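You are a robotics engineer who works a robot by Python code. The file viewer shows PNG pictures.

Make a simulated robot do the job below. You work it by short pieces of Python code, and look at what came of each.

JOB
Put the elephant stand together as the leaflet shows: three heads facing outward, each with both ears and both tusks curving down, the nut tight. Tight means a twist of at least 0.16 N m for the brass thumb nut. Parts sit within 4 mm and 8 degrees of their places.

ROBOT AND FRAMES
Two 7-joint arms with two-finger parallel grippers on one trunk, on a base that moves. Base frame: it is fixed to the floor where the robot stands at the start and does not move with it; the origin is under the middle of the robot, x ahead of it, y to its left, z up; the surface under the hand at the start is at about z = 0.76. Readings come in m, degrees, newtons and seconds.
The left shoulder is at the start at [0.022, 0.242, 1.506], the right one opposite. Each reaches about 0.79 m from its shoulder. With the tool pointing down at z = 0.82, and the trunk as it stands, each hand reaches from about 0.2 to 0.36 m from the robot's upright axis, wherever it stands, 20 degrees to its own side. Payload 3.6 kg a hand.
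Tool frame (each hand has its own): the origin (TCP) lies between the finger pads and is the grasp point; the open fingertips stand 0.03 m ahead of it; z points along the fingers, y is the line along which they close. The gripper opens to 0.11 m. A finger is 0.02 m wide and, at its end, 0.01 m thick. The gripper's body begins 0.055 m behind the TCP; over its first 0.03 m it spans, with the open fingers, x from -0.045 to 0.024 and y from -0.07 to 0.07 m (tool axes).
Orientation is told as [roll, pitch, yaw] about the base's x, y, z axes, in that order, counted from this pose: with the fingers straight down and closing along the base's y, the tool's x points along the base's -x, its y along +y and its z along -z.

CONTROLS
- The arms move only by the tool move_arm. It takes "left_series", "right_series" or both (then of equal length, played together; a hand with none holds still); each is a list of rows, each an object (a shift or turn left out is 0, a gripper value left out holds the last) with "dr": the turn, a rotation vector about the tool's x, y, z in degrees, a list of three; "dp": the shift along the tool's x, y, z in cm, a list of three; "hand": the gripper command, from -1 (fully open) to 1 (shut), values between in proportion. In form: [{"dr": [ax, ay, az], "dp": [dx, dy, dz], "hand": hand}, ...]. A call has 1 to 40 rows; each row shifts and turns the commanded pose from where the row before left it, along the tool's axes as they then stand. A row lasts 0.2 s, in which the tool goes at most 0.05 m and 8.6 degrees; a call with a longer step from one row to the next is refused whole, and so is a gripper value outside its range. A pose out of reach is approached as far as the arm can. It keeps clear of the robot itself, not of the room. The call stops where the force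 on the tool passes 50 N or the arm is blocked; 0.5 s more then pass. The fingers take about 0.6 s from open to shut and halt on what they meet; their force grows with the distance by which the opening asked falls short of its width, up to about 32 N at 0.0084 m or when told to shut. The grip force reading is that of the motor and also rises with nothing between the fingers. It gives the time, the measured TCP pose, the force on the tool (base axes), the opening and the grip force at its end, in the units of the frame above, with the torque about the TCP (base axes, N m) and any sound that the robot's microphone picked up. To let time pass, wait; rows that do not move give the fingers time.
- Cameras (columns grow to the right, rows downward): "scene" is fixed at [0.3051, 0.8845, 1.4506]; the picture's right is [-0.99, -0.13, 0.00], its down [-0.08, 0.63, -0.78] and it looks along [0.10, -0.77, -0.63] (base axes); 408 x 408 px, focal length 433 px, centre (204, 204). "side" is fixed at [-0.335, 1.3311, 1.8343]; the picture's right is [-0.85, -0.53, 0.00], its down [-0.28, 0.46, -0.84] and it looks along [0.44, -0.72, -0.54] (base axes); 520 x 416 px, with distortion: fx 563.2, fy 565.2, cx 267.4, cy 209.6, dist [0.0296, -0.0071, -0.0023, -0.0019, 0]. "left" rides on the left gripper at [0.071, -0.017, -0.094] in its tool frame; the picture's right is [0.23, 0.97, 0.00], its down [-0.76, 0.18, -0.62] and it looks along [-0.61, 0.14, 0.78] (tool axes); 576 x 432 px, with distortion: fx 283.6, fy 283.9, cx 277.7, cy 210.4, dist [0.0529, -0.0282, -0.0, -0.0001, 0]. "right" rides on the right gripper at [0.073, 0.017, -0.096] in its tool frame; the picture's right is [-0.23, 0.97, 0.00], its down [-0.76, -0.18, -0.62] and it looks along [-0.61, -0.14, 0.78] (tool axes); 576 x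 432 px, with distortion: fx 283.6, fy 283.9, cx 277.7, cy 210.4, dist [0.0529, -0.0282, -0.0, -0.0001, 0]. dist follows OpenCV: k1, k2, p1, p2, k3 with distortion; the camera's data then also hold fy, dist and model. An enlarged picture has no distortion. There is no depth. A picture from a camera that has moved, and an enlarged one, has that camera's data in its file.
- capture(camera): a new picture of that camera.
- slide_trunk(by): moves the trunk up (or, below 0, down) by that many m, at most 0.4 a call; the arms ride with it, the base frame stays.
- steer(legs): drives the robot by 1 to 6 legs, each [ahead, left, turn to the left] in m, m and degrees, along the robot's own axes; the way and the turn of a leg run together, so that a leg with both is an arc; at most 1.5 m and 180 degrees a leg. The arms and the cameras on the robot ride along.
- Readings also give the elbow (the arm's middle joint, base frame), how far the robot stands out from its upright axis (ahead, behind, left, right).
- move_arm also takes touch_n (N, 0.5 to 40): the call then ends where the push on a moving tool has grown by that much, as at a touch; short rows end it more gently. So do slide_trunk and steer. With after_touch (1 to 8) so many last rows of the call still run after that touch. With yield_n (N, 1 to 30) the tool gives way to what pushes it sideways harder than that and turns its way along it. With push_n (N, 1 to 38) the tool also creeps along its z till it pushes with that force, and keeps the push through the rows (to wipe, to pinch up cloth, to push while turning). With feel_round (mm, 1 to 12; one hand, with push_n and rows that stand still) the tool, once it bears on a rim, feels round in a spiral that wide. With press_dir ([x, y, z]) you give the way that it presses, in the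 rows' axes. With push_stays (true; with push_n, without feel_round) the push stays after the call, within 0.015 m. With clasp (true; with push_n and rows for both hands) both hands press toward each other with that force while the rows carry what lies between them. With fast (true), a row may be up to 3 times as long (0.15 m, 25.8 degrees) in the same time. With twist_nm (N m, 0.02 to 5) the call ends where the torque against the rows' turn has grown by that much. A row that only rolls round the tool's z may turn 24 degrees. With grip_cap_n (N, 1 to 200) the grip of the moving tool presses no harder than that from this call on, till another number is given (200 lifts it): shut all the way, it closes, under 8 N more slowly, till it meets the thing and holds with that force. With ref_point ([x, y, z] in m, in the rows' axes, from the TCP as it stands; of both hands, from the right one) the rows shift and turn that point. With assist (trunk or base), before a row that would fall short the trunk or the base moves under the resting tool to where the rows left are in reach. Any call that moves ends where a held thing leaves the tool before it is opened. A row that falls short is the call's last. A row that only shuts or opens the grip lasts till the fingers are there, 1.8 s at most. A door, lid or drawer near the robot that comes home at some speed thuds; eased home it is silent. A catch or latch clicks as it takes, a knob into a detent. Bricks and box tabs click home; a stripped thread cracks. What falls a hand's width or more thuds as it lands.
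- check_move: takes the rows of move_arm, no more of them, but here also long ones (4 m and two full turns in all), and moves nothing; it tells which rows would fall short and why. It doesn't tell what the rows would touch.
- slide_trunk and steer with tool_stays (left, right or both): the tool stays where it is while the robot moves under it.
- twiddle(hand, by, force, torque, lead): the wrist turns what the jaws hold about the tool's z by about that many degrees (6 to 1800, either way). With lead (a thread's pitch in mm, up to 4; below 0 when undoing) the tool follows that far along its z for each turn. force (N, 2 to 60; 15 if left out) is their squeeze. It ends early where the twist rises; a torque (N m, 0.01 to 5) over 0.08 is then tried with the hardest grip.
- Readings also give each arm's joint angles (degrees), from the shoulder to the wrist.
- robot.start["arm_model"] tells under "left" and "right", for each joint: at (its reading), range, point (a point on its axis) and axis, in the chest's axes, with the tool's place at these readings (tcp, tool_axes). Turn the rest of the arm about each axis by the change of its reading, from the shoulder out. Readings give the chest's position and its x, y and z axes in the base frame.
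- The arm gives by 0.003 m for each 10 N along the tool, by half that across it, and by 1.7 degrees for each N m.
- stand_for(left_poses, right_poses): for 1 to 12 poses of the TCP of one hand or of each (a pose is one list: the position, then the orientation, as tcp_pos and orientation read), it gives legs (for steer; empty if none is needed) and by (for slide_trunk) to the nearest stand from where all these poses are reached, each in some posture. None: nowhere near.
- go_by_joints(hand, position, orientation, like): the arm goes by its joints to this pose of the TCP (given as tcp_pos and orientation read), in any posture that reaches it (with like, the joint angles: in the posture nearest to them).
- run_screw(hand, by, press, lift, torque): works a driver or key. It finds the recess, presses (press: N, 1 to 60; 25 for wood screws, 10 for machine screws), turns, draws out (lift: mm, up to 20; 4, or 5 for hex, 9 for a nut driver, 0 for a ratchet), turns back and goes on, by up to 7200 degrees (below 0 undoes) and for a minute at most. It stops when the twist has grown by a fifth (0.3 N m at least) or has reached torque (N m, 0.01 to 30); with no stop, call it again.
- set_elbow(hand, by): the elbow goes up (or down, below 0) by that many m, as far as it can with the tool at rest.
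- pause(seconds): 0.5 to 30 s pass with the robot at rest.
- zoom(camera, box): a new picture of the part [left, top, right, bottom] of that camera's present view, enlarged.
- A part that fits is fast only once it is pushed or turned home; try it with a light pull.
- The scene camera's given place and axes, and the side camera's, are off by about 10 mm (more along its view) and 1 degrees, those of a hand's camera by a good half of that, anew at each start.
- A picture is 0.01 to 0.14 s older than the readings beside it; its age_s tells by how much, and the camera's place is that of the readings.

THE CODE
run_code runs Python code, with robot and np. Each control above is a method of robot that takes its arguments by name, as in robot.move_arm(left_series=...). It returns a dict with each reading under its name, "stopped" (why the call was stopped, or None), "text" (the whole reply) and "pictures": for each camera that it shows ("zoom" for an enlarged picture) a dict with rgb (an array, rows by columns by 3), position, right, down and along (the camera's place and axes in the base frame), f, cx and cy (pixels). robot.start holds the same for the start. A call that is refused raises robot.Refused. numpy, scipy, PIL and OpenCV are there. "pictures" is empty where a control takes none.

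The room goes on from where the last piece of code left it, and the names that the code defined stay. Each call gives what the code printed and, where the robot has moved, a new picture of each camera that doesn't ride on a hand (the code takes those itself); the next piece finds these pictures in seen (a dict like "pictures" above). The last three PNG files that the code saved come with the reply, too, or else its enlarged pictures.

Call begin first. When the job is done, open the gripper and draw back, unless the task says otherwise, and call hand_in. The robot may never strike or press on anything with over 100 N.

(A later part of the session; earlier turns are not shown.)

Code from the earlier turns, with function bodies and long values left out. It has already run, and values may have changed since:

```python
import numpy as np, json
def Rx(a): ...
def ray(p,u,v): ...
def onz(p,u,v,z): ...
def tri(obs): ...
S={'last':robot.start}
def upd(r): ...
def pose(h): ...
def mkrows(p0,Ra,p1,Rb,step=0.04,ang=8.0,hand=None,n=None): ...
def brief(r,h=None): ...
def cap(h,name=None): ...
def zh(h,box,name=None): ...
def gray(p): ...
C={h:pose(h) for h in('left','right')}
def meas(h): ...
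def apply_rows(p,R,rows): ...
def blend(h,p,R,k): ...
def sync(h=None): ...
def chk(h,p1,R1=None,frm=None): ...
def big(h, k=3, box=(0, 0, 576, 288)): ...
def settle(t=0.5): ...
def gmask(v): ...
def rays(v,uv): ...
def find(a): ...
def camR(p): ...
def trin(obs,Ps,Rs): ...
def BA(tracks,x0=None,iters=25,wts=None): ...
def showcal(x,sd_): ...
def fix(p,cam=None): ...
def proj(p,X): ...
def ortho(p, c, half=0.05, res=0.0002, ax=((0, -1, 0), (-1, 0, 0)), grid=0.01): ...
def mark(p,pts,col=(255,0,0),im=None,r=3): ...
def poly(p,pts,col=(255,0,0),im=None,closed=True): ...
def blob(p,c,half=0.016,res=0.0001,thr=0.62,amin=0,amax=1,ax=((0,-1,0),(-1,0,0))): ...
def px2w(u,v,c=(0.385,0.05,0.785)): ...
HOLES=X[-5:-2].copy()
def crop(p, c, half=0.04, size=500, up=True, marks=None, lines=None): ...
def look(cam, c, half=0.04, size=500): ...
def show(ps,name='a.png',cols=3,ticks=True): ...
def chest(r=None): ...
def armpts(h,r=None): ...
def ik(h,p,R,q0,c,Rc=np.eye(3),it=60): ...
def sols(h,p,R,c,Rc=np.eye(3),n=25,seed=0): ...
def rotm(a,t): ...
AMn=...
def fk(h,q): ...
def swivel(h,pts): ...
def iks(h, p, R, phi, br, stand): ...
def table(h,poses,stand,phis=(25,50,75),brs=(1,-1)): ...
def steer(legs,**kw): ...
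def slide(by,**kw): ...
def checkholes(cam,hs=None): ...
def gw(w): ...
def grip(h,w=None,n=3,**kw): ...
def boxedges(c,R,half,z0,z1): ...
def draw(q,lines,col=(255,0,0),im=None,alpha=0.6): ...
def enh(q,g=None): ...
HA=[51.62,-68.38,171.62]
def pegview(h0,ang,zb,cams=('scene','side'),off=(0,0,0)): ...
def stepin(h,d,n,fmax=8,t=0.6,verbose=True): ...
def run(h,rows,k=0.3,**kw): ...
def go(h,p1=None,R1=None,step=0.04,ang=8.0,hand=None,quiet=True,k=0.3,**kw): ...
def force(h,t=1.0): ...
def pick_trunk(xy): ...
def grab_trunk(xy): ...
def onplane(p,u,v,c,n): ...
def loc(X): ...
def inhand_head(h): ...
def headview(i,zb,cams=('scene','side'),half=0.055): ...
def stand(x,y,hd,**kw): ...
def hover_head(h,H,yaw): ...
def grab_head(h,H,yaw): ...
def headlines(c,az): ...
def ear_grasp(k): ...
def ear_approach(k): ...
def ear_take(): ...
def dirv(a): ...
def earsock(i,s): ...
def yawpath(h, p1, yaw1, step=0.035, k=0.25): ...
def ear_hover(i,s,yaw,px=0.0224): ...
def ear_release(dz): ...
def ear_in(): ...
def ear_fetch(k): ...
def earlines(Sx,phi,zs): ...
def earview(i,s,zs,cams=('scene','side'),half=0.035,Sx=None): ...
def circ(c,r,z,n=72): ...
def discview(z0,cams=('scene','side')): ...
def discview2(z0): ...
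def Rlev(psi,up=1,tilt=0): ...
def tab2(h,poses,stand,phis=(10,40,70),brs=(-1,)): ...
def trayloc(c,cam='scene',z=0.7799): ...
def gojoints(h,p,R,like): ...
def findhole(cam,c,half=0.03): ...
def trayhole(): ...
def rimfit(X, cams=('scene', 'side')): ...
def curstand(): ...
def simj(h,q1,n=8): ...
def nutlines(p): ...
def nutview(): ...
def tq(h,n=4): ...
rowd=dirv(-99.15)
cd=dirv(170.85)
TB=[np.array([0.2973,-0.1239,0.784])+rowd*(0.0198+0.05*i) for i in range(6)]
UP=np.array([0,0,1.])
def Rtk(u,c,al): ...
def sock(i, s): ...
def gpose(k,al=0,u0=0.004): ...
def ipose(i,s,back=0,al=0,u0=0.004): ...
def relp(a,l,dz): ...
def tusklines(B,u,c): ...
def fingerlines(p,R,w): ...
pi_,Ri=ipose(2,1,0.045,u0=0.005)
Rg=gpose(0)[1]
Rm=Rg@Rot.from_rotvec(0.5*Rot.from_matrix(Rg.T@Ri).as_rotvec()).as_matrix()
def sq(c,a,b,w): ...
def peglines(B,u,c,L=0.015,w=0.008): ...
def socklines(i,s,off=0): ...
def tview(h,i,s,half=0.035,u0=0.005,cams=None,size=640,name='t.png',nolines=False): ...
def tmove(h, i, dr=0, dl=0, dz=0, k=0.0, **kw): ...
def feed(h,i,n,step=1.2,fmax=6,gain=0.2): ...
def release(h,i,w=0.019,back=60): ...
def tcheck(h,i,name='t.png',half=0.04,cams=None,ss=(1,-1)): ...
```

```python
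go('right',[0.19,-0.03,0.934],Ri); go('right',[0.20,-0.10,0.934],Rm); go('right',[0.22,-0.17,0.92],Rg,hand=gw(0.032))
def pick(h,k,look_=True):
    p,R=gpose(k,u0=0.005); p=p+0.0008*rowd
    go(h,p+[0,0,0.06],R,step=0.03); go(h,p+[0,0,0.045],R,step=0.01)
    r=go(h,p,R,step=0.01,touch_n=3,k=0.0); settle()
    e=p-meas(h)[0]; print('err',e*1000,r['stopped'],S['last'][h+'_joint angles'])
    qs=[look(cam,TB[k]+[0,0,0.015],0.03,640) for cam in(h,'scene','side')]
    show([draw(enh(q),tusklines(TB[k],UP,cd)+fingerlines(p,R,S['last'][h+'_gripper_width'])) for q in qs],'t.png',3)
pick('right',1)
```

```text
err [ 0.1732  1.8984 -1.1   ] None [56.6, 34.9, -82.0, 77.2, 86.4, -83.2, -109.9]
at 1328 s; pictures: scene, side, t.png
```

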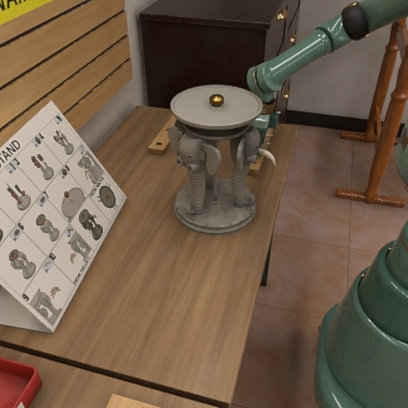

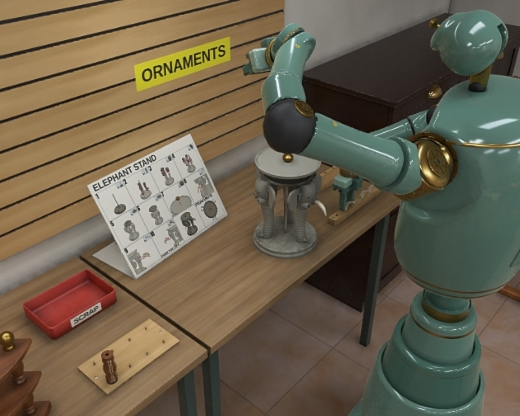

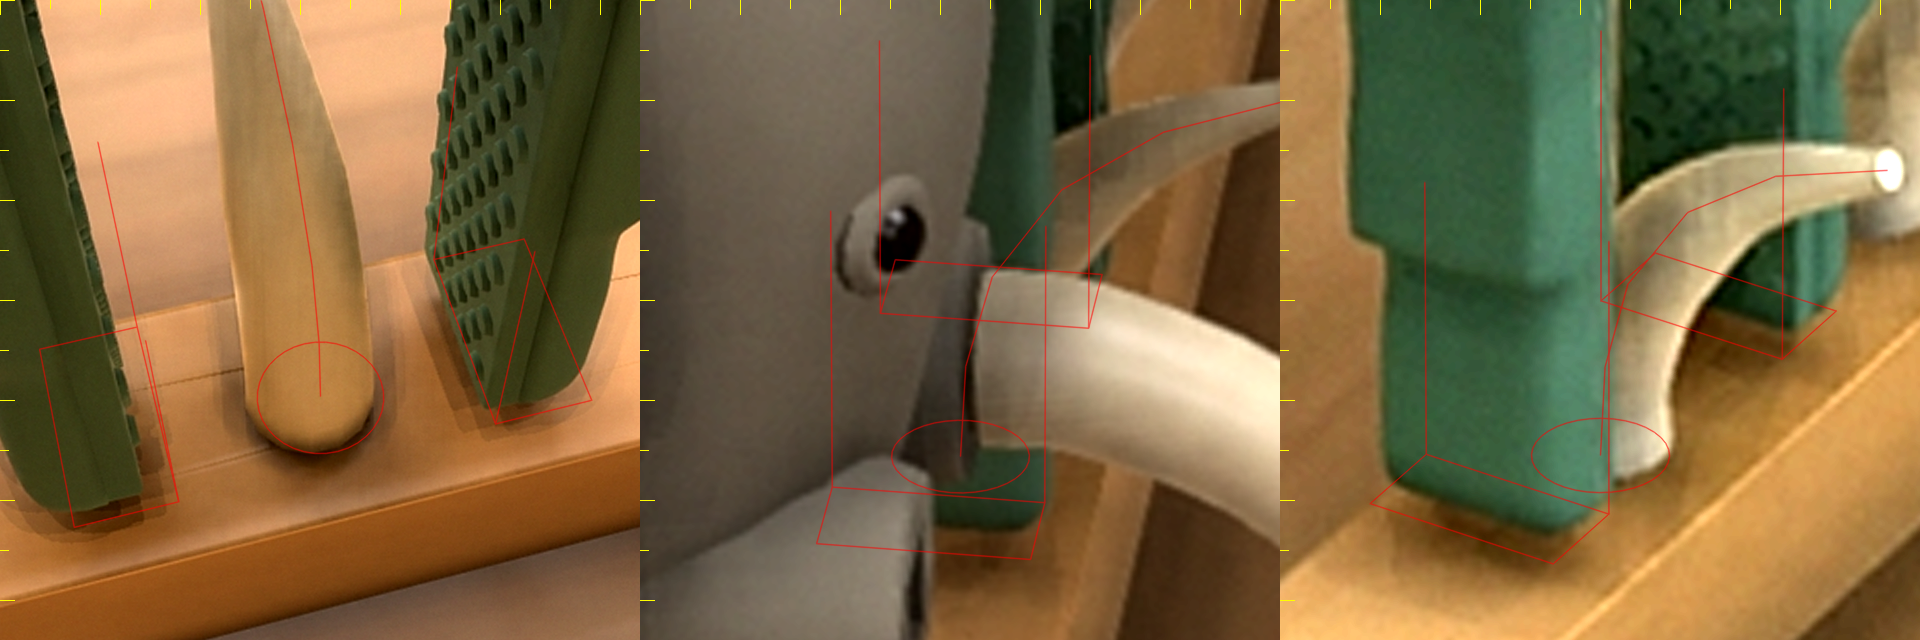

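```python
go('right',C['right'][0]-0.0009*rowd+[0,0,-0.0007],k=0.0)
r=grip('right',None); brief(r,'right'); print(tq('right',2))
ok=stepin('right',[0,0,0.005],4,fmax=8)
r=go('right',C['right'][0]+[0,0,0.04],step=0.015)
pi_,Ri=ipose(2,-1,0.075,u0=0.005); p2,_=ipose(2,-1,0.024,u0=0.005)
way=[([0.22,-0.16,0.92],Rg),([0.20,-0.10,0.934],Rm),([0.175,-0.03,0.934],Ri),(pi_,Ri)]
t=chk('right',p2,Ri,frm=way); print(t)
if t.startswith('every') and ok:
    for q,Q in way: r=go('right',q,Q)
    go('right',p2,Ri,step=0.01,touch_n=3,k=0.0); settle(); brief(S['last'],'right')
    qs=tview('right',2,-1,0.02)
```

```text
right p [ 0.2868 -0.1949  0.8183] o [-0.2, 0.3, 170.7] F [-0.8, 0.8, 0.5] T [0.02, 0.0, -0.01] w 0.0118 g 31.7 stop None
(array([0.6 , 0.62, 0.07]), array([0.04, 0.  , 0.01]))
[ 286.7 -193.1  823.5] cmd [ 286.3 -192.9  823.3] F [-0.31  0.09 -0.15] T [ 0.02 -0.01  0.01] 0.0118 []
[ 286.9 -193.9  829.4] cmd [ 286.3 -192.9  828.3] F [ 0.78  0.63 -0.09] T [ 0.05 -0.08 -0.02] 0.0118 []
[ 286.7 -194.8  834.9] cmd [ 286.3 -192.9  833.3] F [-0.34  2.27  0.15] T [ 0.12  0.   -0.01] 0.0118 []
[ 286.  -194.4  839.2] cmd [ 286.3 -192.9  838.3] F [ 0.18  0.02 -0.3 ] T [ 0.    0.02 -0.01] 0.0118 []
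every row is in reach
right p [0.2381 0.0768 0.9357] o [-172.7, 89.9, -1.2] F [-0.3, -0.3, 0.6] T [0.01, 0.0, 0.01] w 0.0118 g 31.6 stop None
at 1345 s; pictures: scene, side, t.png
```

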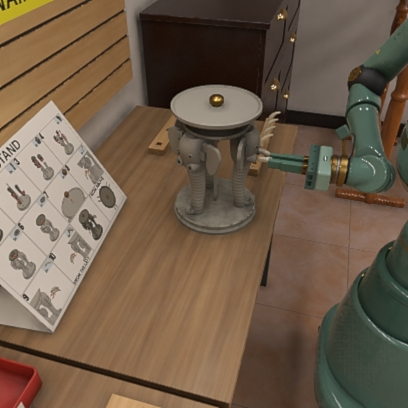

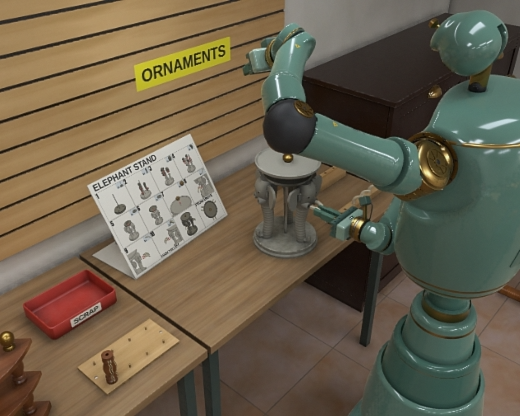

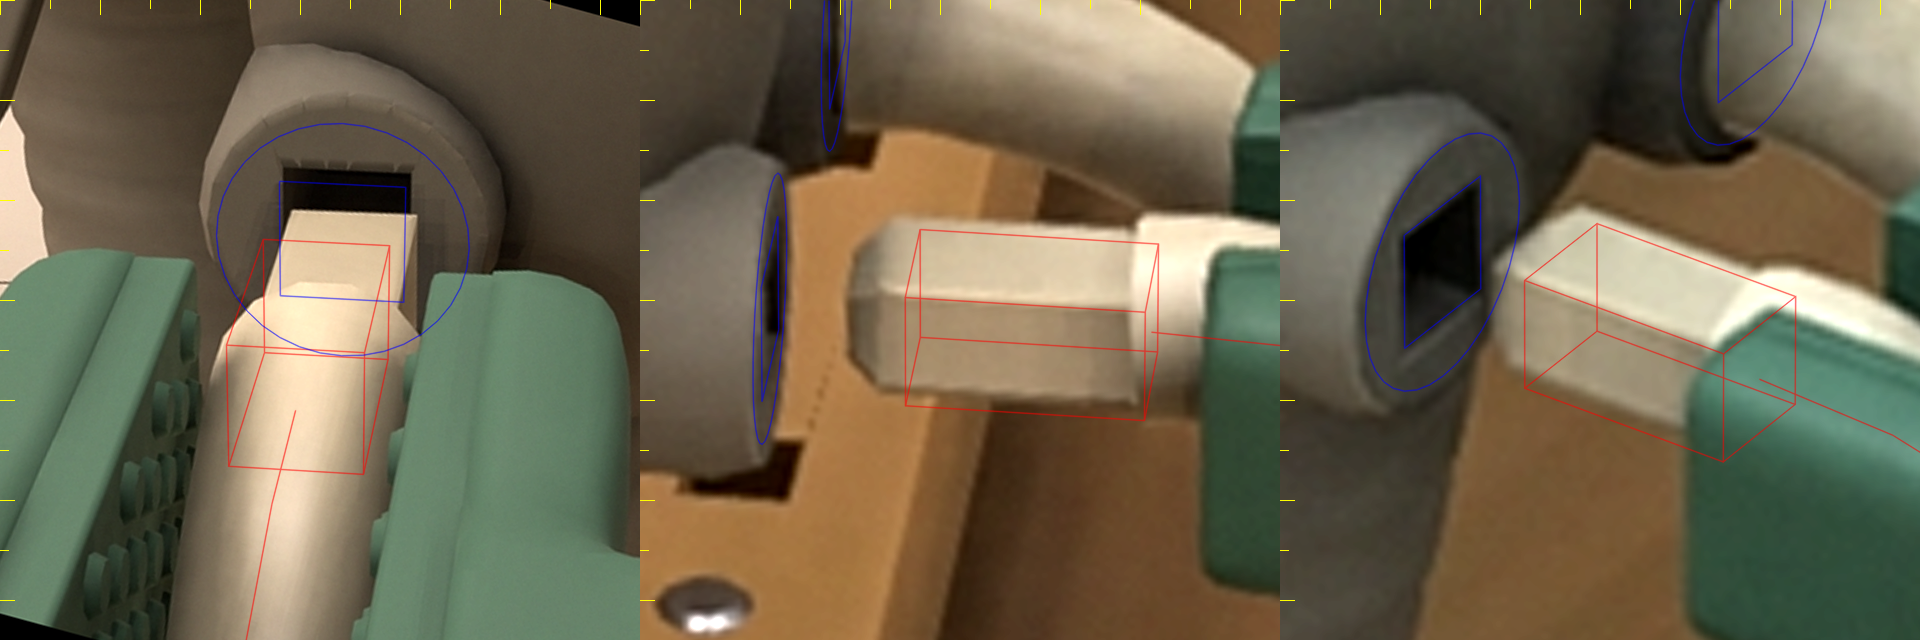

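```python
tmove('right',2,1.5,1.2,0.0); settle()
qs=tview('right',2,-1,0.02,name='u.png')
ok=feed('right',2,22,step=1.3,fmax=2.8)
qs=tview('right',2,-1,0.02,nolines=True)
```

```text
meas [ 87.6  18.5 933.1] cmd [ 89.2  18.7 934.2] Fax -0.2 Fleft 0.1 Fz -0.4 [-0.02  0.02 -0.02] 0.0118
meas [ 87.1  18.  935.1] cmd [ 87.9  18.7 934.2] Fax -0.2 Fleft -0.0 Fz 0.3 [0.04 0.   0.  ] 0.0118
meas [ 86.6  17.7 935.3] cmd [ 86.6  18.7 934.2] Fax -0.0 Fleft -0.0 Fz -0.5 [-0.03  0.01  0.01] 0.0118
meas [ 84.5  17.2 934.4] cmd [ 85.3  18.7 934.2] Fax -0.1 Fleft 0.0 Fz -0.1 [ 0.    0.02 -0.01] 0.0118
meas [ 84.3  17.6 934. ] cmd [ 84.   18.7 934.2] Fax -0.3 Fleft 0.3 Fz -0.1 [ 0.01 -0.01  0.02] 0.0118
meas [ 81.5  18.4 933.2] cmd [ 82.7  18.7 934.2] Fax 0.3 Fleft 0.7 Fz 0.1 [-0.02  0.01  0.05] 0.0118
meas [ 82.   19.3 934.7] cmd [ 81.4  18.7 934.2] Fax -0.2 Fleft 0.0 Fz -0.4 [-0.01  0.01 -0.02] 0.0118
meas [ 80.7  18.4 936. ] cmd [ 80.1  18.7 934.2] Fax 0.2 Fleft -0.7 Fz -0.1 [-0.04 -0.04  0.  ] 0.0118
meas [ 78.4  18.7 934.3] cmd [ 78.8  18.7 934.2] Fax 0.2 Fleft -1.1 Fz 0.6 [ 0.   -0.04 -0.07] 0.0118
meas [ 77.   17.6 934.6] cmd [ 77.5  18.5 934.3] Fax 0.4 Fleft -0.2 Fz 1.5 [-0.01 -0.07  0.03] 0.0118
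meas [ 75.3  17.9 934.6] cmd [ 76.2  18.5 934.6] Fax -0.2 Fleft -0.2 Fz -0.8 [-0.01  0.01 -0.01] 0.0118
meas [ 74.1  18.  935.1] cmd [ 74.9  18.4 934.5] Fax -0.0 Fleft 0.0 Fz -0.0 [ 0.01 -0.02 -0.02] 0.0118
meas [ 72.5  17.4 934.1] cmd [ 73.6  18.4 934.5] Fax -0.1 Fleft 0.3 Fz -0.8 [-0.01  0.01  0.03] 0.0118
meas [ 71.2  17.7 934.9] cmd [ 72.3  18.5 934.3] Fax 0.1 Fleft -0.2 Fz -0.1 [0.04 0.05 0.  ] 0.0118
meas [ 69.6  18.  933.6] cmd [ 71.   18.5 934.3] Fax 0.2 Fleft -0.5 Fz -0.0 [ 0.01 -0.01 -0.03] 0.0118
meas [ 69.4  17.7 934.3] cmd [ 69.7  18.5 934.3] Fax 0.4 Fleft 0.3 Fz 0.2 [-0.01  0.   -0.01] 0.0118
meas [ 67.4  18.4 935. ] cmd [ 68.4  18.5 934.3] Fax 0.9 Fleft 0.1 Fz -0.5 [0.02 0.01 0.02] 0.0118
meas [ 67.4  18.3 934.9] cmd [ 67.1  18.5 934.3] Fax 2.9 Fleft 0.3 Fz 0.5 [ 0.    0.   -0.04] 0.0118
at 1366 s; pictures: scene, side, u.png, t.png
```

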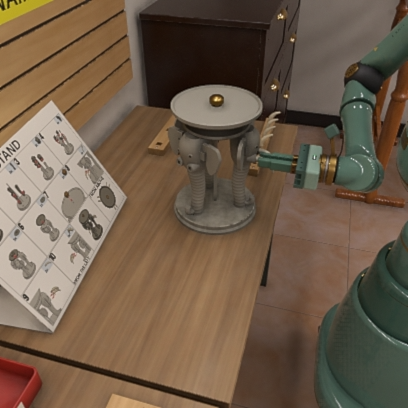

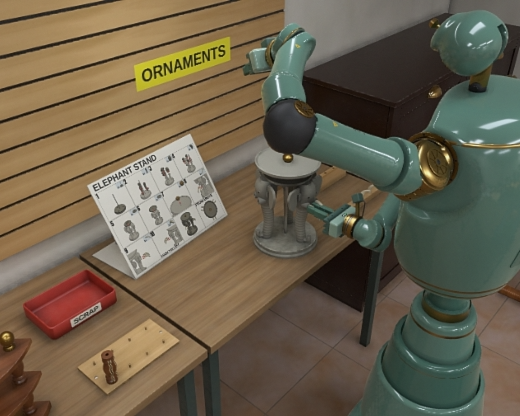

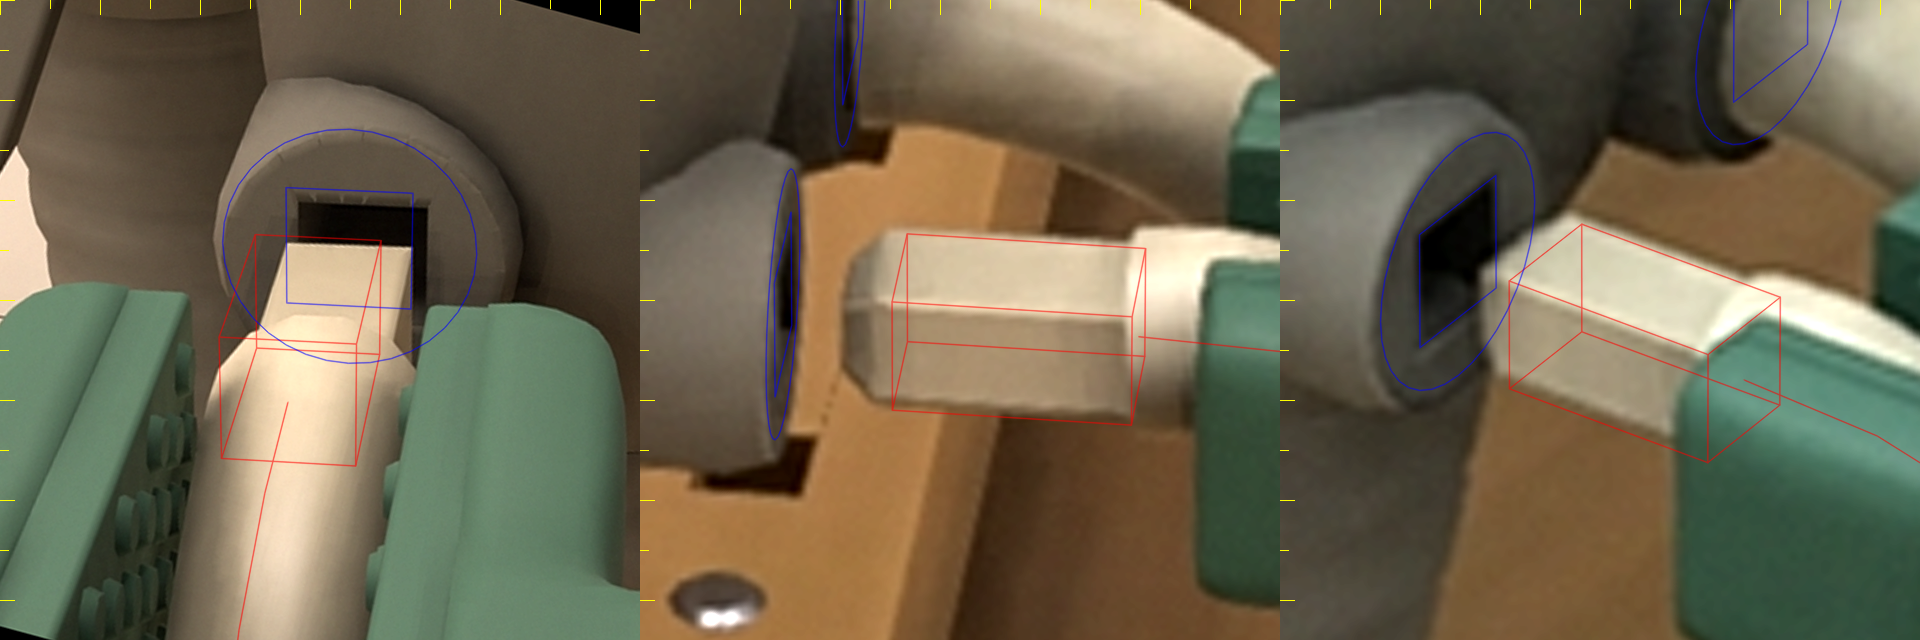

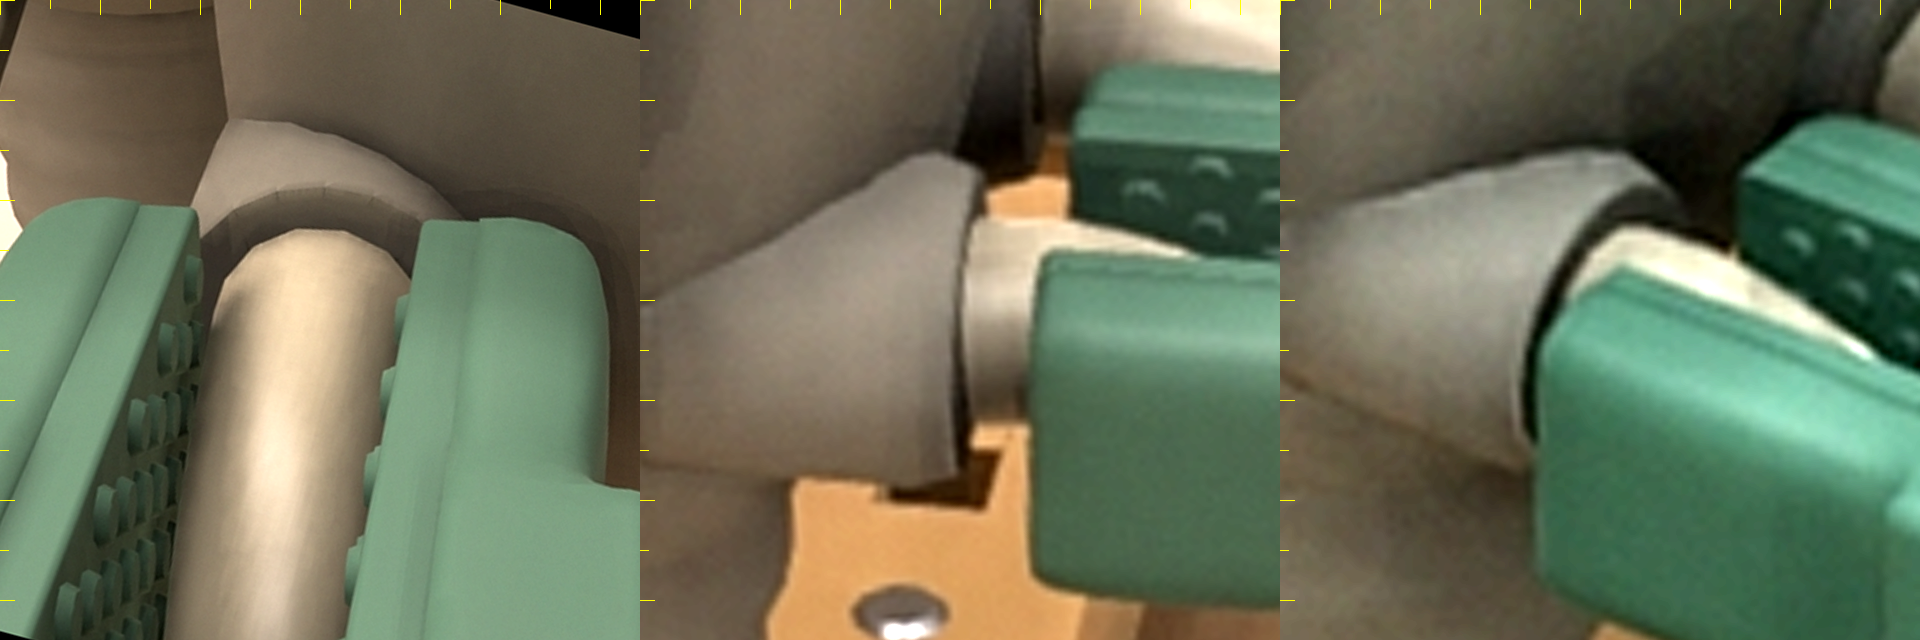

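```python
release('right',2,w=0.018,back=70)
qs=tcheck('right',2,half=0.045)
def reach(h,poses,st,phis=(10,40,70),brs=(-1,1)):
    print('stand',st)
    for nm,(p,R) in poses:
        for br in brs:
            s=''
            for phi in phis:
                o=iks(h,p,R,phi,br,st)
                if o is None: s+=' | none'; continue
                q=o[0]; mg=np.minimum(q-AMn[h]['rg'][:,0],AMn[h]['rg'][:,1]-q).min()
                s+=' | %s ez%.2f%s'%(q.round(0).astype(int).tolist(),o[1][3][2],' X' if mg<3 else '')
            print(nm,br,s)
def lifted(pr,dz): return pr[0]+[0,0,dz],pr[1]
for st in[(-0.06,-0.12,20,1.28),(-0.06,-0.20,30,1.28),(-0.06,-0.10,35,1.28)]:
    reach('right',[('g2',gpose(2)),('g3',gpose(3)),('g3up',lifted(gpose(3),0.12)),('C+0',ipose(1,1,0)),('C+70',ipose(1,1,0.07)),('C-70',ipose(1,-1,0.07))],st)
```

```text
open 0.0176 [ 0.03 -0.52 -0.02]
right p [0.1921 0.0849 0.9319] o [-169.4, 89.9, 2.2] F [-0.5, -0.2, 0.5] T [-0.03, -0.04, 0.01] w 0.0176 g 0.0 stop None
   err mm [-0.5  0.  -2.4] deg 0.10
stand (-0.06, -0.12, 20, 1.28)
g2 -1  | [-11, 9, -8, 115, 54, -129, -93] ez0.97 | [-2, 32, -29, 115, 66, -117, -75] ez1.01 | [20, 49, -62, 115, 70, -97, -63] ez1.07
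g2 1  | [-11, 9, -8, 115, 140, 129, -6] ez0.97 | [-2, 32, -29, 115, 167, 118, 26] ez1.01 X | [20, 49, -62, 115, -169, 97, 58] ez1.07 X
g3 -1  | [-16, 6, 2, 119, 53, -128, -104] ez0.97 | [-13, 31, -16, 119, 64, -117, -85] ez1.01 | [3, 52, -44, 119, 68, -97, -72] ez1.08
g3 1  | [-16, 6, 2, 119, 141, 128, -16] ez0.97 | [-13, 31, -16, 119, 166, 117, 17] ez1.01 X | [3, 52, -44, 119, -172, 97, 49] ez1.08 X
g3up -1  | none | [-6, 35, -11, 137, 107, -159, -46] ez1.02 | [9, 60, -36, 137, 92, -119, -54] ez1.11
g3up 1  | none | [-6, 35, -11, 137, 147, 159, -5] ez1.02 | [9, 60, -36, 137, -168, 119, 45] ez1.11 X
C+0 -1  | [41, 9, -2, 27, 137, -122, 110] ez1.07 | [43, 15, -32, 27, 161, -112, 102] ez1.07 | [48, 20, -63, 27, -173, -105, 94] ez1.09 X
C+0 1  | [41, 9, -2, 27, -127, 122, -154] ez1.07 | [43, 15, -32, 27, -92, 112, -151] ez1.07 | [48, 20, -63, 27, -60, 105, -153] ez1.09
C+70 -1  | none | none | none
C+70 1  | none | none | none
C-70 -1  | [33, 14, 7, 38, 144, -136, 123] ez1.04 | [35, 23, -22, 38, 162, -120, 110] ez1.06 X | [41, 31, -54, 38, -176, -109, 98] ez1.08 X
C-70 1  | [33, 14, 7, 38, -137, 136, -158] ez1.04 | [35, 23, -22, 38, -100, 120, -151] ez1.06 | [41, 31, -54, 38, -66, 109, -152] ez1.08
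stand (-0.06, -0.2, 30, 1.28)
g2 -1  | [-10, 10, -14, 115, 54, -129, -77] ez0.97 | [1, 32, -36, 115, 66, -117, -59] ez1.01 | [26, 47, -69, 115, 70, -97, -47] ez1.07
g2 1  | [-10, 10, -14, 115, 140, 129, 10] ez0.97 | [1, 32, -36, 115, 167, 118, 42] ez1.01 X | [26, 47, -69, 115, -169, 97, 74] ez1.07 X
g3 -1  | [-18, 8, -5, 121, 52, -127, -87] ez0.98 | [-11, 32, -24, 121, 63, -116, -67] ez1.01 | [10, 52, -55, 121, 66, -97, -53] ez1.08
g3 1  | [-18, 8, -5, 121, 141, 127, 2] ez0.98 | [-11, 32, -24, 121, 165, 116, 35] ez1.01 X | [10, 52, -55, 121, -173, 97, 67] ez1.08 X
g3up -1  | none | [-4, 35, -19, 139, 106, -159, -28] ez1.02 | [18, 58, -48, 139, 91, -119, -36] ez1.11
g3up 1  | none | [-4, 35, -19, 139, 146, 159, 13] ez1.02 | [18, 58, -48, 139, -170, 119, 64] ez1.11 X
C+0 -1  | [32, 10, 1, 43, 133, -109, 110] ez1.04 | [34, 20, -28, 43, 155, -95, 100] ez1.05 | [42, 28, -59, 43, -178, -86, 87] ez1.08 X
C+0 1  | [32, 10, 1, 43, -117, 109, -140] ez1.04 | [34, 20, -28, 43, -82, 95, -138] ez1.05 | [42, 28, -59, 43, -48, 86, -143] ez1.08
C+70 -1  | [34, 15, 7, 37, 138, -122, 115] ez1.05 | [35, 24, -22, 37, 159, -108, 104] ez1.06 | [41, 31, -53, 37, -176, -100, 93] ez1.08 X
C+70 1  | [34, 15, 7, 37, -126, 122, -149] ez1.05 | [35, 24, -22, 37, -91, 108, -145] ez1.06 | [41, 31, -53, 37, -58, 100, -149] ez1.08
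C-70 -1  | [23, 13, 11, 54, 138, -122, 122] ez1.01 | [24, 26, -17, 54, 155, -102, 107] ez1.03 | [32, 37, -48, 54, 178, -90, 91] ez1.07 X
C-70 1  | [23, 13, 11, 54, -125, 122, -142] ez1.01 | [24, 26, -17, 54, -89, 102, -137] ez1.03 | [32, 37, -48, 54, -55, 90, -142] ez1.07
stand (-0.06, -0.1, 35, 1.28)
g2 -1  | [-25, -1, 15, 125, 49, -125, -105] ez0.99 | [-29, 25, -1, 125, 59, -115, -84] ez1.02 | [-23, 50, -20, 125, 62, -97, -68] ez1.08
g2 1  | [-25, -1, 15, 125, 142, 125, -12] ez0.99 | [-29, 25, -1, 125, 163, 115, 21] ez1.02 X | [-23, 50, -20, 125, -177, 97, 53] ez1.08 X
g3 -1  | [-27, -9, 28, 126, 48, -123, -121] ez0.99 | [-36, 16, 13, 127, 58, -114, -99] ez1.02 | [-39, 41, -1, 126, 60, -97, -82] ez1.08
g3 1  | [-27, -9, 28, 126, 143, 123, -26] ez0.99 | [-36, 16, 13, 127, 163, 114, 6] ez1.02 X | [-39, 41, -1, 126, -179, 97, 39] ez1.08 X
g3up -1  | none | none | none
g3up 1  | none | none | none
C+0 -1  | [17, 16, 21, 60, 142, -128, 127] ez1.00 | [15, 30, -5, 60, 155, -106, 110] ez1.03 | [21, 43, -35, 60, 176, -92, 93] ez1.07 X
C+0 1  | [17, 16, 21, 60, -130, 128, -144] ez1.00 | [15, 30, -5, 60, -92, 106, -137] ez1.03 | [21, 43, -35, 60, -58, 92, -142] ez1.07
C+70 -1  | [21, 21, 27, 49, 151, -145, 134] ez1.02 | [18, 33, 1, 49, 162, -123, 116] ez1.04 X | [22, 44, -29, 49, -179, -109, 99] ez1.07 X
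C+70 1  | [21, 21, 27, 49, -144, 145, -160] ez1.02 | [18, 33, 1, 49, -103, 123, -149] ez1.04 | [22, 44, -29, 49, -69, 109, -150] ez1.07
C-70 -1  | [13, 18, 32, 61, 154, -148, 141] ez1.00 | [8, 32, 8, 61, 160, -120, 118] ez1.02 | [10, 46, -20, 61, 177, -103, 99] ez1.07 X
C-70 1  | [13, 18, 32, 61, -145, 148, -158] ez1.00 | [8, 32, 8, 61, -102, 120, -144] ez1.02 | [10, 46, -20, 61, -68, 103, -146] ez1.07
at 1372 s; pictures: scene, side, t.png
```

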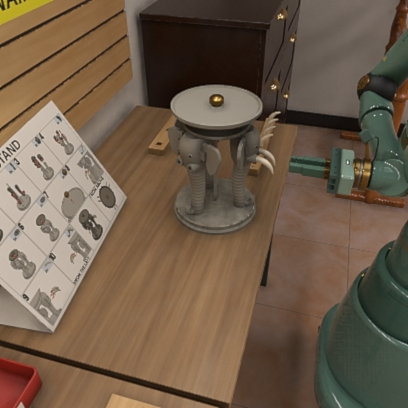

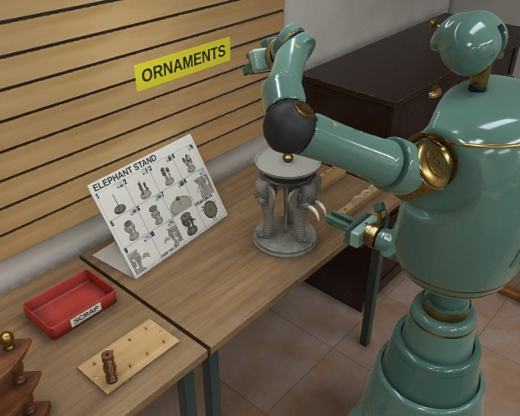

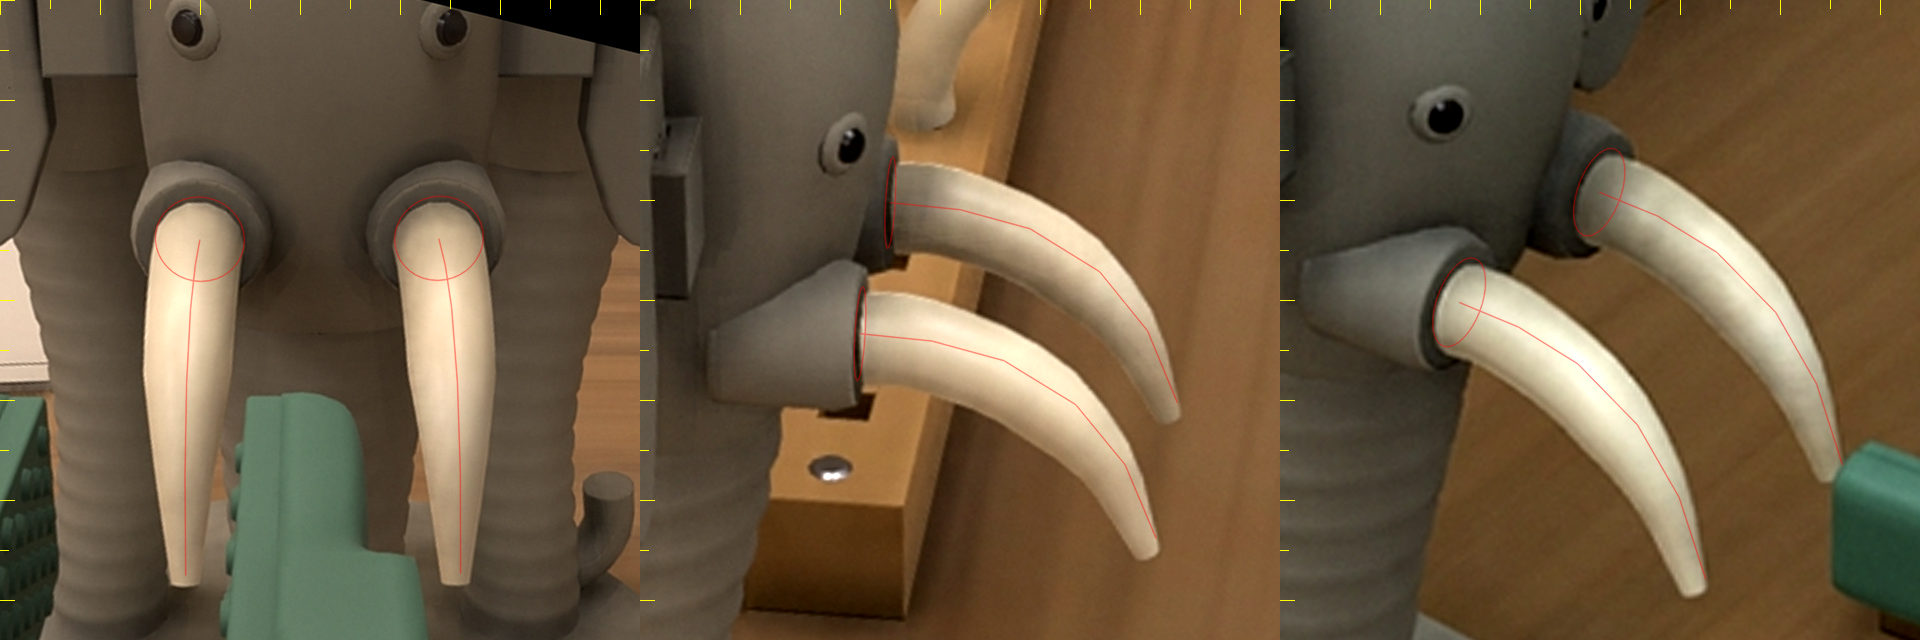

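```python
sc_=fix(robot.capture(camera='scene')['pictures']['scene'],'scene')
print('wooden rack foot',onz(sc_,338,195,0.02),onz(sc_,400,202,0.02),onz(sc_,343,137,0.02))
for st in[(-0.02,-0.08,22,1.28),(-0.02,-0.10,28,1.25)]:
    reach('right',[('g2',gpose(2)),('g3',gpose(3)),('g3up',lifted(gpose(3),0.08)),('C+0',ipose(1,1,0)),('C+70',ipose(1,1,0.07)),('C-0',ipose(1,-1,0.0)),('C-70',ipose(1,-1,0.07))],st,phis=(10,30,50,70),brs=(-1,))
print(S['last']['stands out'])
```

```text
wooden rack foot [-0.1837 -1.0566  0.02  ] [-0.5045 -1.0323  0.02  ] [-0.2911 -1.7017  0.02  ]
stand (-0.02, -0.08, 22, 1.28)
g2 -1  | [-23, 6, 0, 124, 50, -125, -102] ez0.98 | [-22, 23, -11, 124, 58, -120, -87] ez1.00 | [-16, 39, -24, 124, 62, -110, -75] ez1.03 | [-2, 53, -45, 124, 63, -97, -65] ez1.08
g3 -1  | [-27, -1, 13, 126, 49, -124, -117] ez0.99 | [-29, 16, 3, 126, 56, -118, -102] ez1.01 | [-29, 33, -7, 126, 60, -109, -90] ez1.04 | [-23, 50, -21, 126, 61, -97, -79] ez1.08
g3up -1  | [-23, 1, 15, 140, 78, -160, -88] ez0.98 | [-27, 19, 7, 140, 81, -147, -79] ez1.00 | [-28, 37, -1, 140, 79, -130, -73] ez1.05 | [-25, 55, -12, 140, 76, -112, -68] ez1.10
C+0 -1  | [22, 11, 6, 57, 141, -126, 125] ez1.01 | [23, 20, -11, 57, 150, -112, 115] ez1.02 | [26, 29, -31, 57, 162, -100, 104] ez1.04 X | [33, 36, -52, 57, 177, -92, 92] ez1.07 X
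C+70 -1  | [27, 16, 13, 47, 149, -142, 131] ez1.03 | [26, 24, -5, 47, 157, -128, 120] ez1.04 | [29, 31, -25, 47, 168, -116, 109] ez1.05 X | [34, 37, -46, 47, -178, -109, 99] ez1.07 X
C-0 -1  | [14, 10, 9, 68, 142, -127, 130] ez0.99 | [14, 21, -8, 68, 148, -110, 117] ez1.00 | [18, 31, -26, 68, 158, -96, 105] ez1.03 | [26, 40, -48, 68, 173, -86, 92] ez1.06 X
C-70 -1  | [18, 14, 17, 60, 152, -145, 139] ez1.00 | [17, 24, 0, 60, 156, -126, 123] ez1.02 | [19, 33, -19, 60, 165, -113, 111] ez1.04 X | [25, 42, -40, 60, 177, -103, 98] ez1.07 X
stand (-0.02, -0.1, 28, 1.25)
g2 -1  | [-26, 5, 2, 132, 56, -134, -91] ez0.96 | [-25, 23, -7, 132, 63, -127, -77] ez0.98 | [-21, 40, -20, 132, 66, -116, -66] ez1.01 | [-8, 55, -39, 132, 66, -103, -56] ez1.06
g3 -1  | [-30, -3, 16, 134, 53, -131, -109] ez0.97 | [-34, 14, 7, 134, 60, -125, -94] ez0.98 | [-35, 32, -2, 134, 63, -115, -82] ez1.02 | [-32, 50, -13, 134, 63, -102, -72] ez1.06
g3up -1  | none | none | none | none
C+0 -1  | [15, 12, 12, 72, 140, -123, 132] ez0.96 | [14, 23, -4, 72, 147, -106, 120] ez0.98 | [17, 34, -22, 72, 158, -92, 107] ez1.01 | [25, 44, -43, 72, 173, -82, 94] ez1.04 X
C+70 -1  | [18, 16, 20, 65, 150, -139, 140] ez0.98 | [16, 26, 4, 65, 155, -121, 126] ez0.99 | [17, 36, -14, 65, 164, -107, 112] ez1.01 X | [23, 46, -35, 65, 177, -97, 100] ez1.05 X
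C-0 -1  | [8, 10, 15, 81, 141, -124, 135] ez0.95 | [7, 23, 0, 81, 146, -105, 122] ez0.97 | [9, 35, -17, 81, 155, -89, 108] ez1.00 | [17, 46, -38, 81, 169, -78, 93] ez1.04 X
C-70 -1  | [11, 14, 24, 74, 153, -141, 145] ez0.96 | [8, 25, 8, 74, 154, -121, 128] ez0.98 | [8, 37, -8, 74, 161, -105, 114] ez1.00 X | [13, 48, -27, 74, 173, -93, 99] ez1.04 X
[0.544, 0.304, 0.558, 0.305]
at 1372 s; pictures: none, as the robot has not moved
```

```python
go('right',[0.175,0.06,0.934],Ri); go('right',[0.175,-0.03,0.934],Ri); go('right',[0.20,-0.10,0.934],Rm); go('right',[0.22,-0.20,0.98],Rg,hand=gw(0.032))
slide(0.2); brief(S['last'])
assert S['last']['right_tcp_pos'][2]>1.15
stand(-0.04,-0.10,22); brief(S['last'])
p,R=gpose(2); pp=p+[0.01,-0.01,0.29]
print(chk('right',pp,R))
```

```text
chest [-0.145, 0.0957, 1.4847] [-0.598, 0.165] None
left p [0.3749 0.2111 1.5782] o [-0.4, -60.1, -32.4] F [0.1, -0.7, 0.3] T [-0.01, 0.0, -0.04] w 0.05 g 0.2 stop None
right p [ 0.2195 -0.1999  1.1783] o [-0.1, 0.0, 170.7] F [-0.3, -1.0, -0.2] T [0.03, -0.04, 0.02] w 0.0317 g 0.1 stop None
stand [-0.0416, -0.0982, 21.3] [-0.0389, -0.102, 1.4848] None
left p [0.3565 0.2569 1.5791] o [-0.2, -60.0, -2.9] F [-0.4, -0.2, -0.2] T [0.03, -0.01, 0.01] w 0.05 g 0.1 stop None
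right p [ 0.4244 -0.1761  1.1801] o [-0.1, 0.1, -159.7] F [-0.2, 0.0, 0.3] T [0.01, 0.01, -0.01] w 0.0317 g 0.0 stop None
every row is in reach
at 1384 s; pictures: scene, side
```

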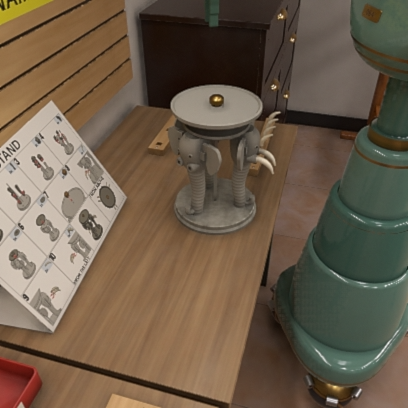

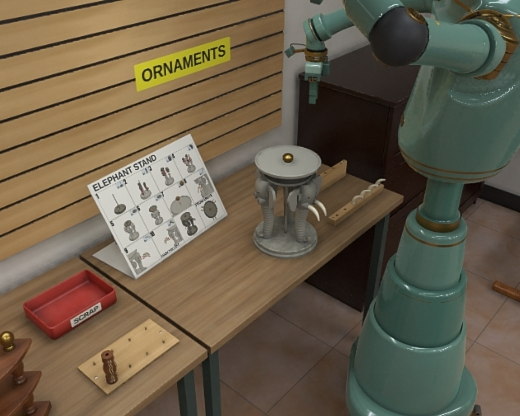

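```python
go('right',pp,R); slide(-0.19); brief(S['last']); print(S['last']['right_joint angles'],S['last']['right_elbow'],S['last']['left_elbow'])
def pick(h,k,off=0.0003):
    p,R=gpose(k,u0=0.005); p=p+off*rowd
    go(h,p+[0,0,0.06],R,step=0.03); go(h,p+[0,0,0.045],R,step=0.01)
    r=go(h,p,R,step=0.01,touch_n=3,k=0.0); settle()
    e=p-meas(h)[0]; print('err',e*1000,r['stopped'],S['last'][h+'_joint angles'])
    qs=[look(cam,TB[k]+[0,0,0.015],0.03,640) for cam in(h,'scene','side')]
    show([draw(enh(q),tusklines(TB[k],UP,cd)+fingerlines(p,R,S['last'][h+'_gripper_width']+0.003)) for q in qs],'t.png',3)
pick('right',2)
```

```text
chest [-0.0201, -0.0909, 1.2945] [-0.408, 0.355] None
left p [0.3541 0.2588 1.391 ] o [-0.4, -60.1, -2.8] F [-0.2, -1.4, 0.5] T [0.0, -0.01, -0.03] w 0.05 g 0.0 stop None
right p [ 0.2871 -0.2524  0.9184] o [0.1, 0.1, 171.0] F [0.1, 1.1, -0.4] T [-0.01, -0.02, 0.0] w 0.0317 g 0.0 stop None
[42.6, 67.5, -79.4, 136.5, 77.8, -94.4, -49.8] [0.2781, -0.5338, 1.185] [0.004, 0.4374, 1.3396]
err [-0.7983 -1.0718 -0.3   ] None [33.7, 58.0, -83.1, 120.7, 62.1, -83.0, -54.7]
at 1393 s; pictures: scene, side, t.png
```

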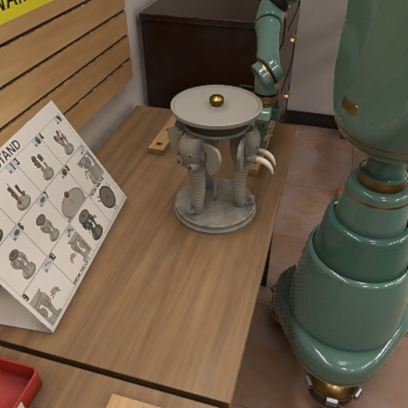

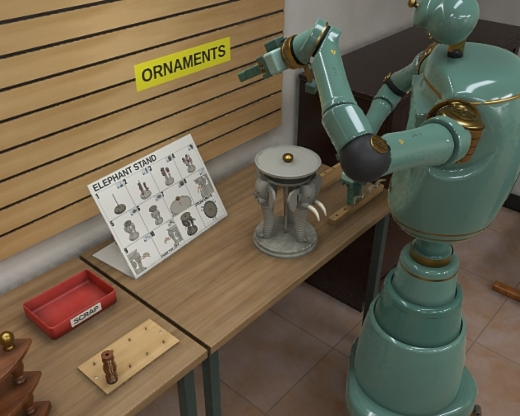

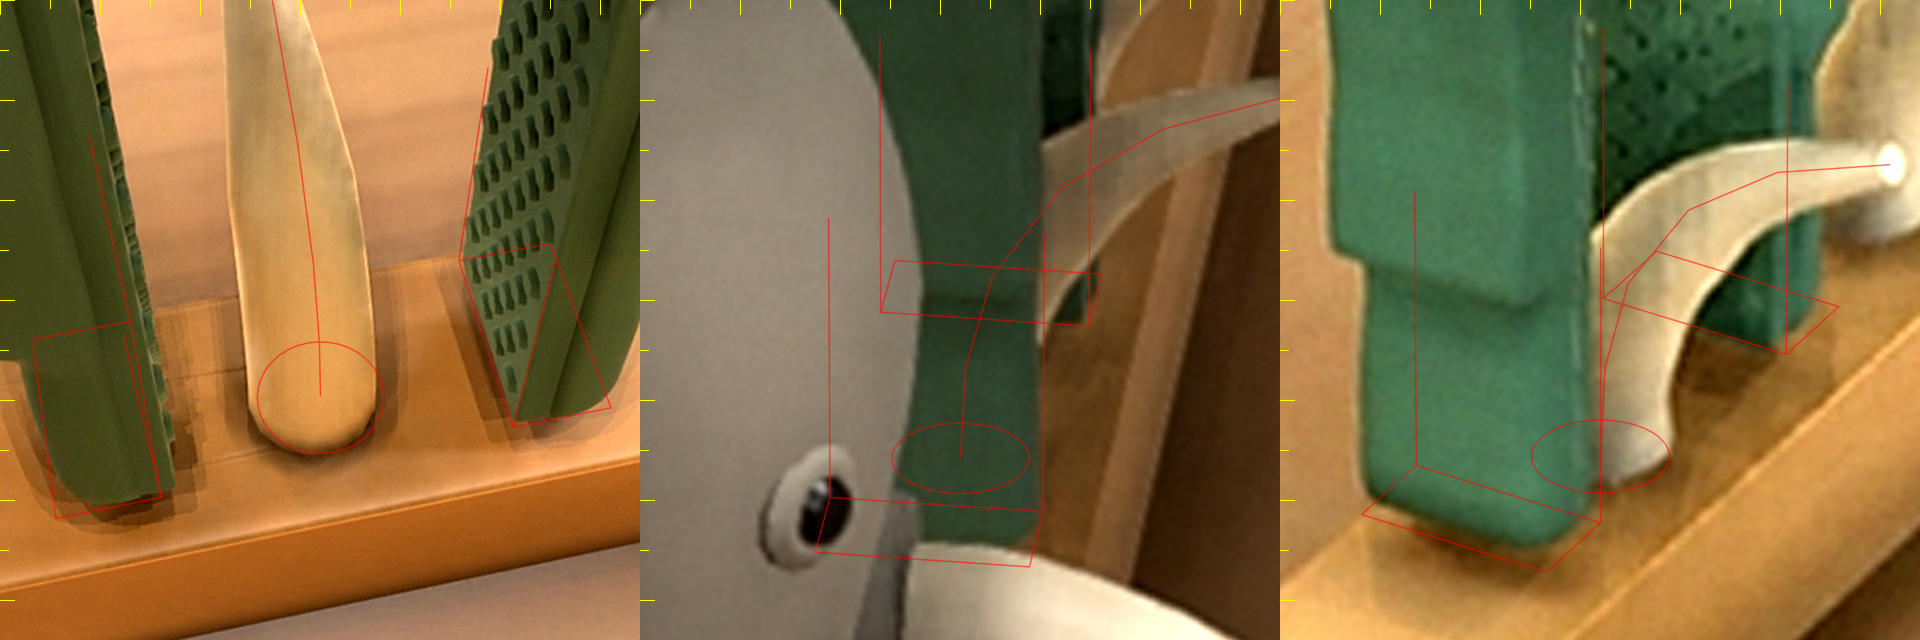

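```python
go('right',C['right'][0]+0.0014*rowd+0.0005*cd,k=0.0)
r=grip('right',None); brief(r,'right'); print(tq('right',2))
ok=stepin('right',[0,0,0.005],4,fmax=8)
r=go('right',C['right'][0]+[0,0,0.05],step=0.015); print(r['right_joint angles'],r['right_elbow'])
a=look('scene',[0.30,-0.50,1.0],0.2,800); b=look('side',[0.45,-0.52,1.0],0.3,800)
show([enh(a),enh(b)],'t.png',2)
print(onz(sc_,141,13,1.04),onz(sc_,270,24,1.04))
```

```text
right p [ 0.2787 -0.2423  0.8197] o [0.2, 0.1, 170.6] F [0.2, 0.1, 0.2] T [-0.01, 0.0, 0.01] w 0.0118 g 31.9 stop None
(array([-0.35, -0.34,  0.16]), array([0.   , 0.   , 0.025]))
[ 277.3 -243.   823.5] cmd [ 277.6 -243.6  824.1] F [ 0.18  0.58 -0.13] T [-0.02 -0.01  0.02] 0.0118 []
[ 279.4 -243.3  828.8] cmd [ 277.6 -243.6  829.1] F [ 0.13 -0.08  0.17] T [ 0.02  0.01 -0.01] 0.0118 []
[ 279.1 -243.2  834.8] cmd [ 277.6 -243.6  834.1] F [-0.11  0.32  0.14] T [ 0.02 -0.01  0.01] 0.0118 []
[ 277.3 -243.8  838.8] cmd [ 277.6 -243.6  839.1] F [ 0.07 -0.16 -0.34] T [ 0.   -0.01 -0.03] 0.0118 []
[39.0, 63.7, -80.9, 133.2, 72.2, -92.8, -48.6] [0.2774, -0.5219, 1.162]
[ 0.7192 -0.6514  1.04  ] [ 0.276  -0.5722  1.04  ]
at 1402 s; pictures: scene, side, t.png
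```

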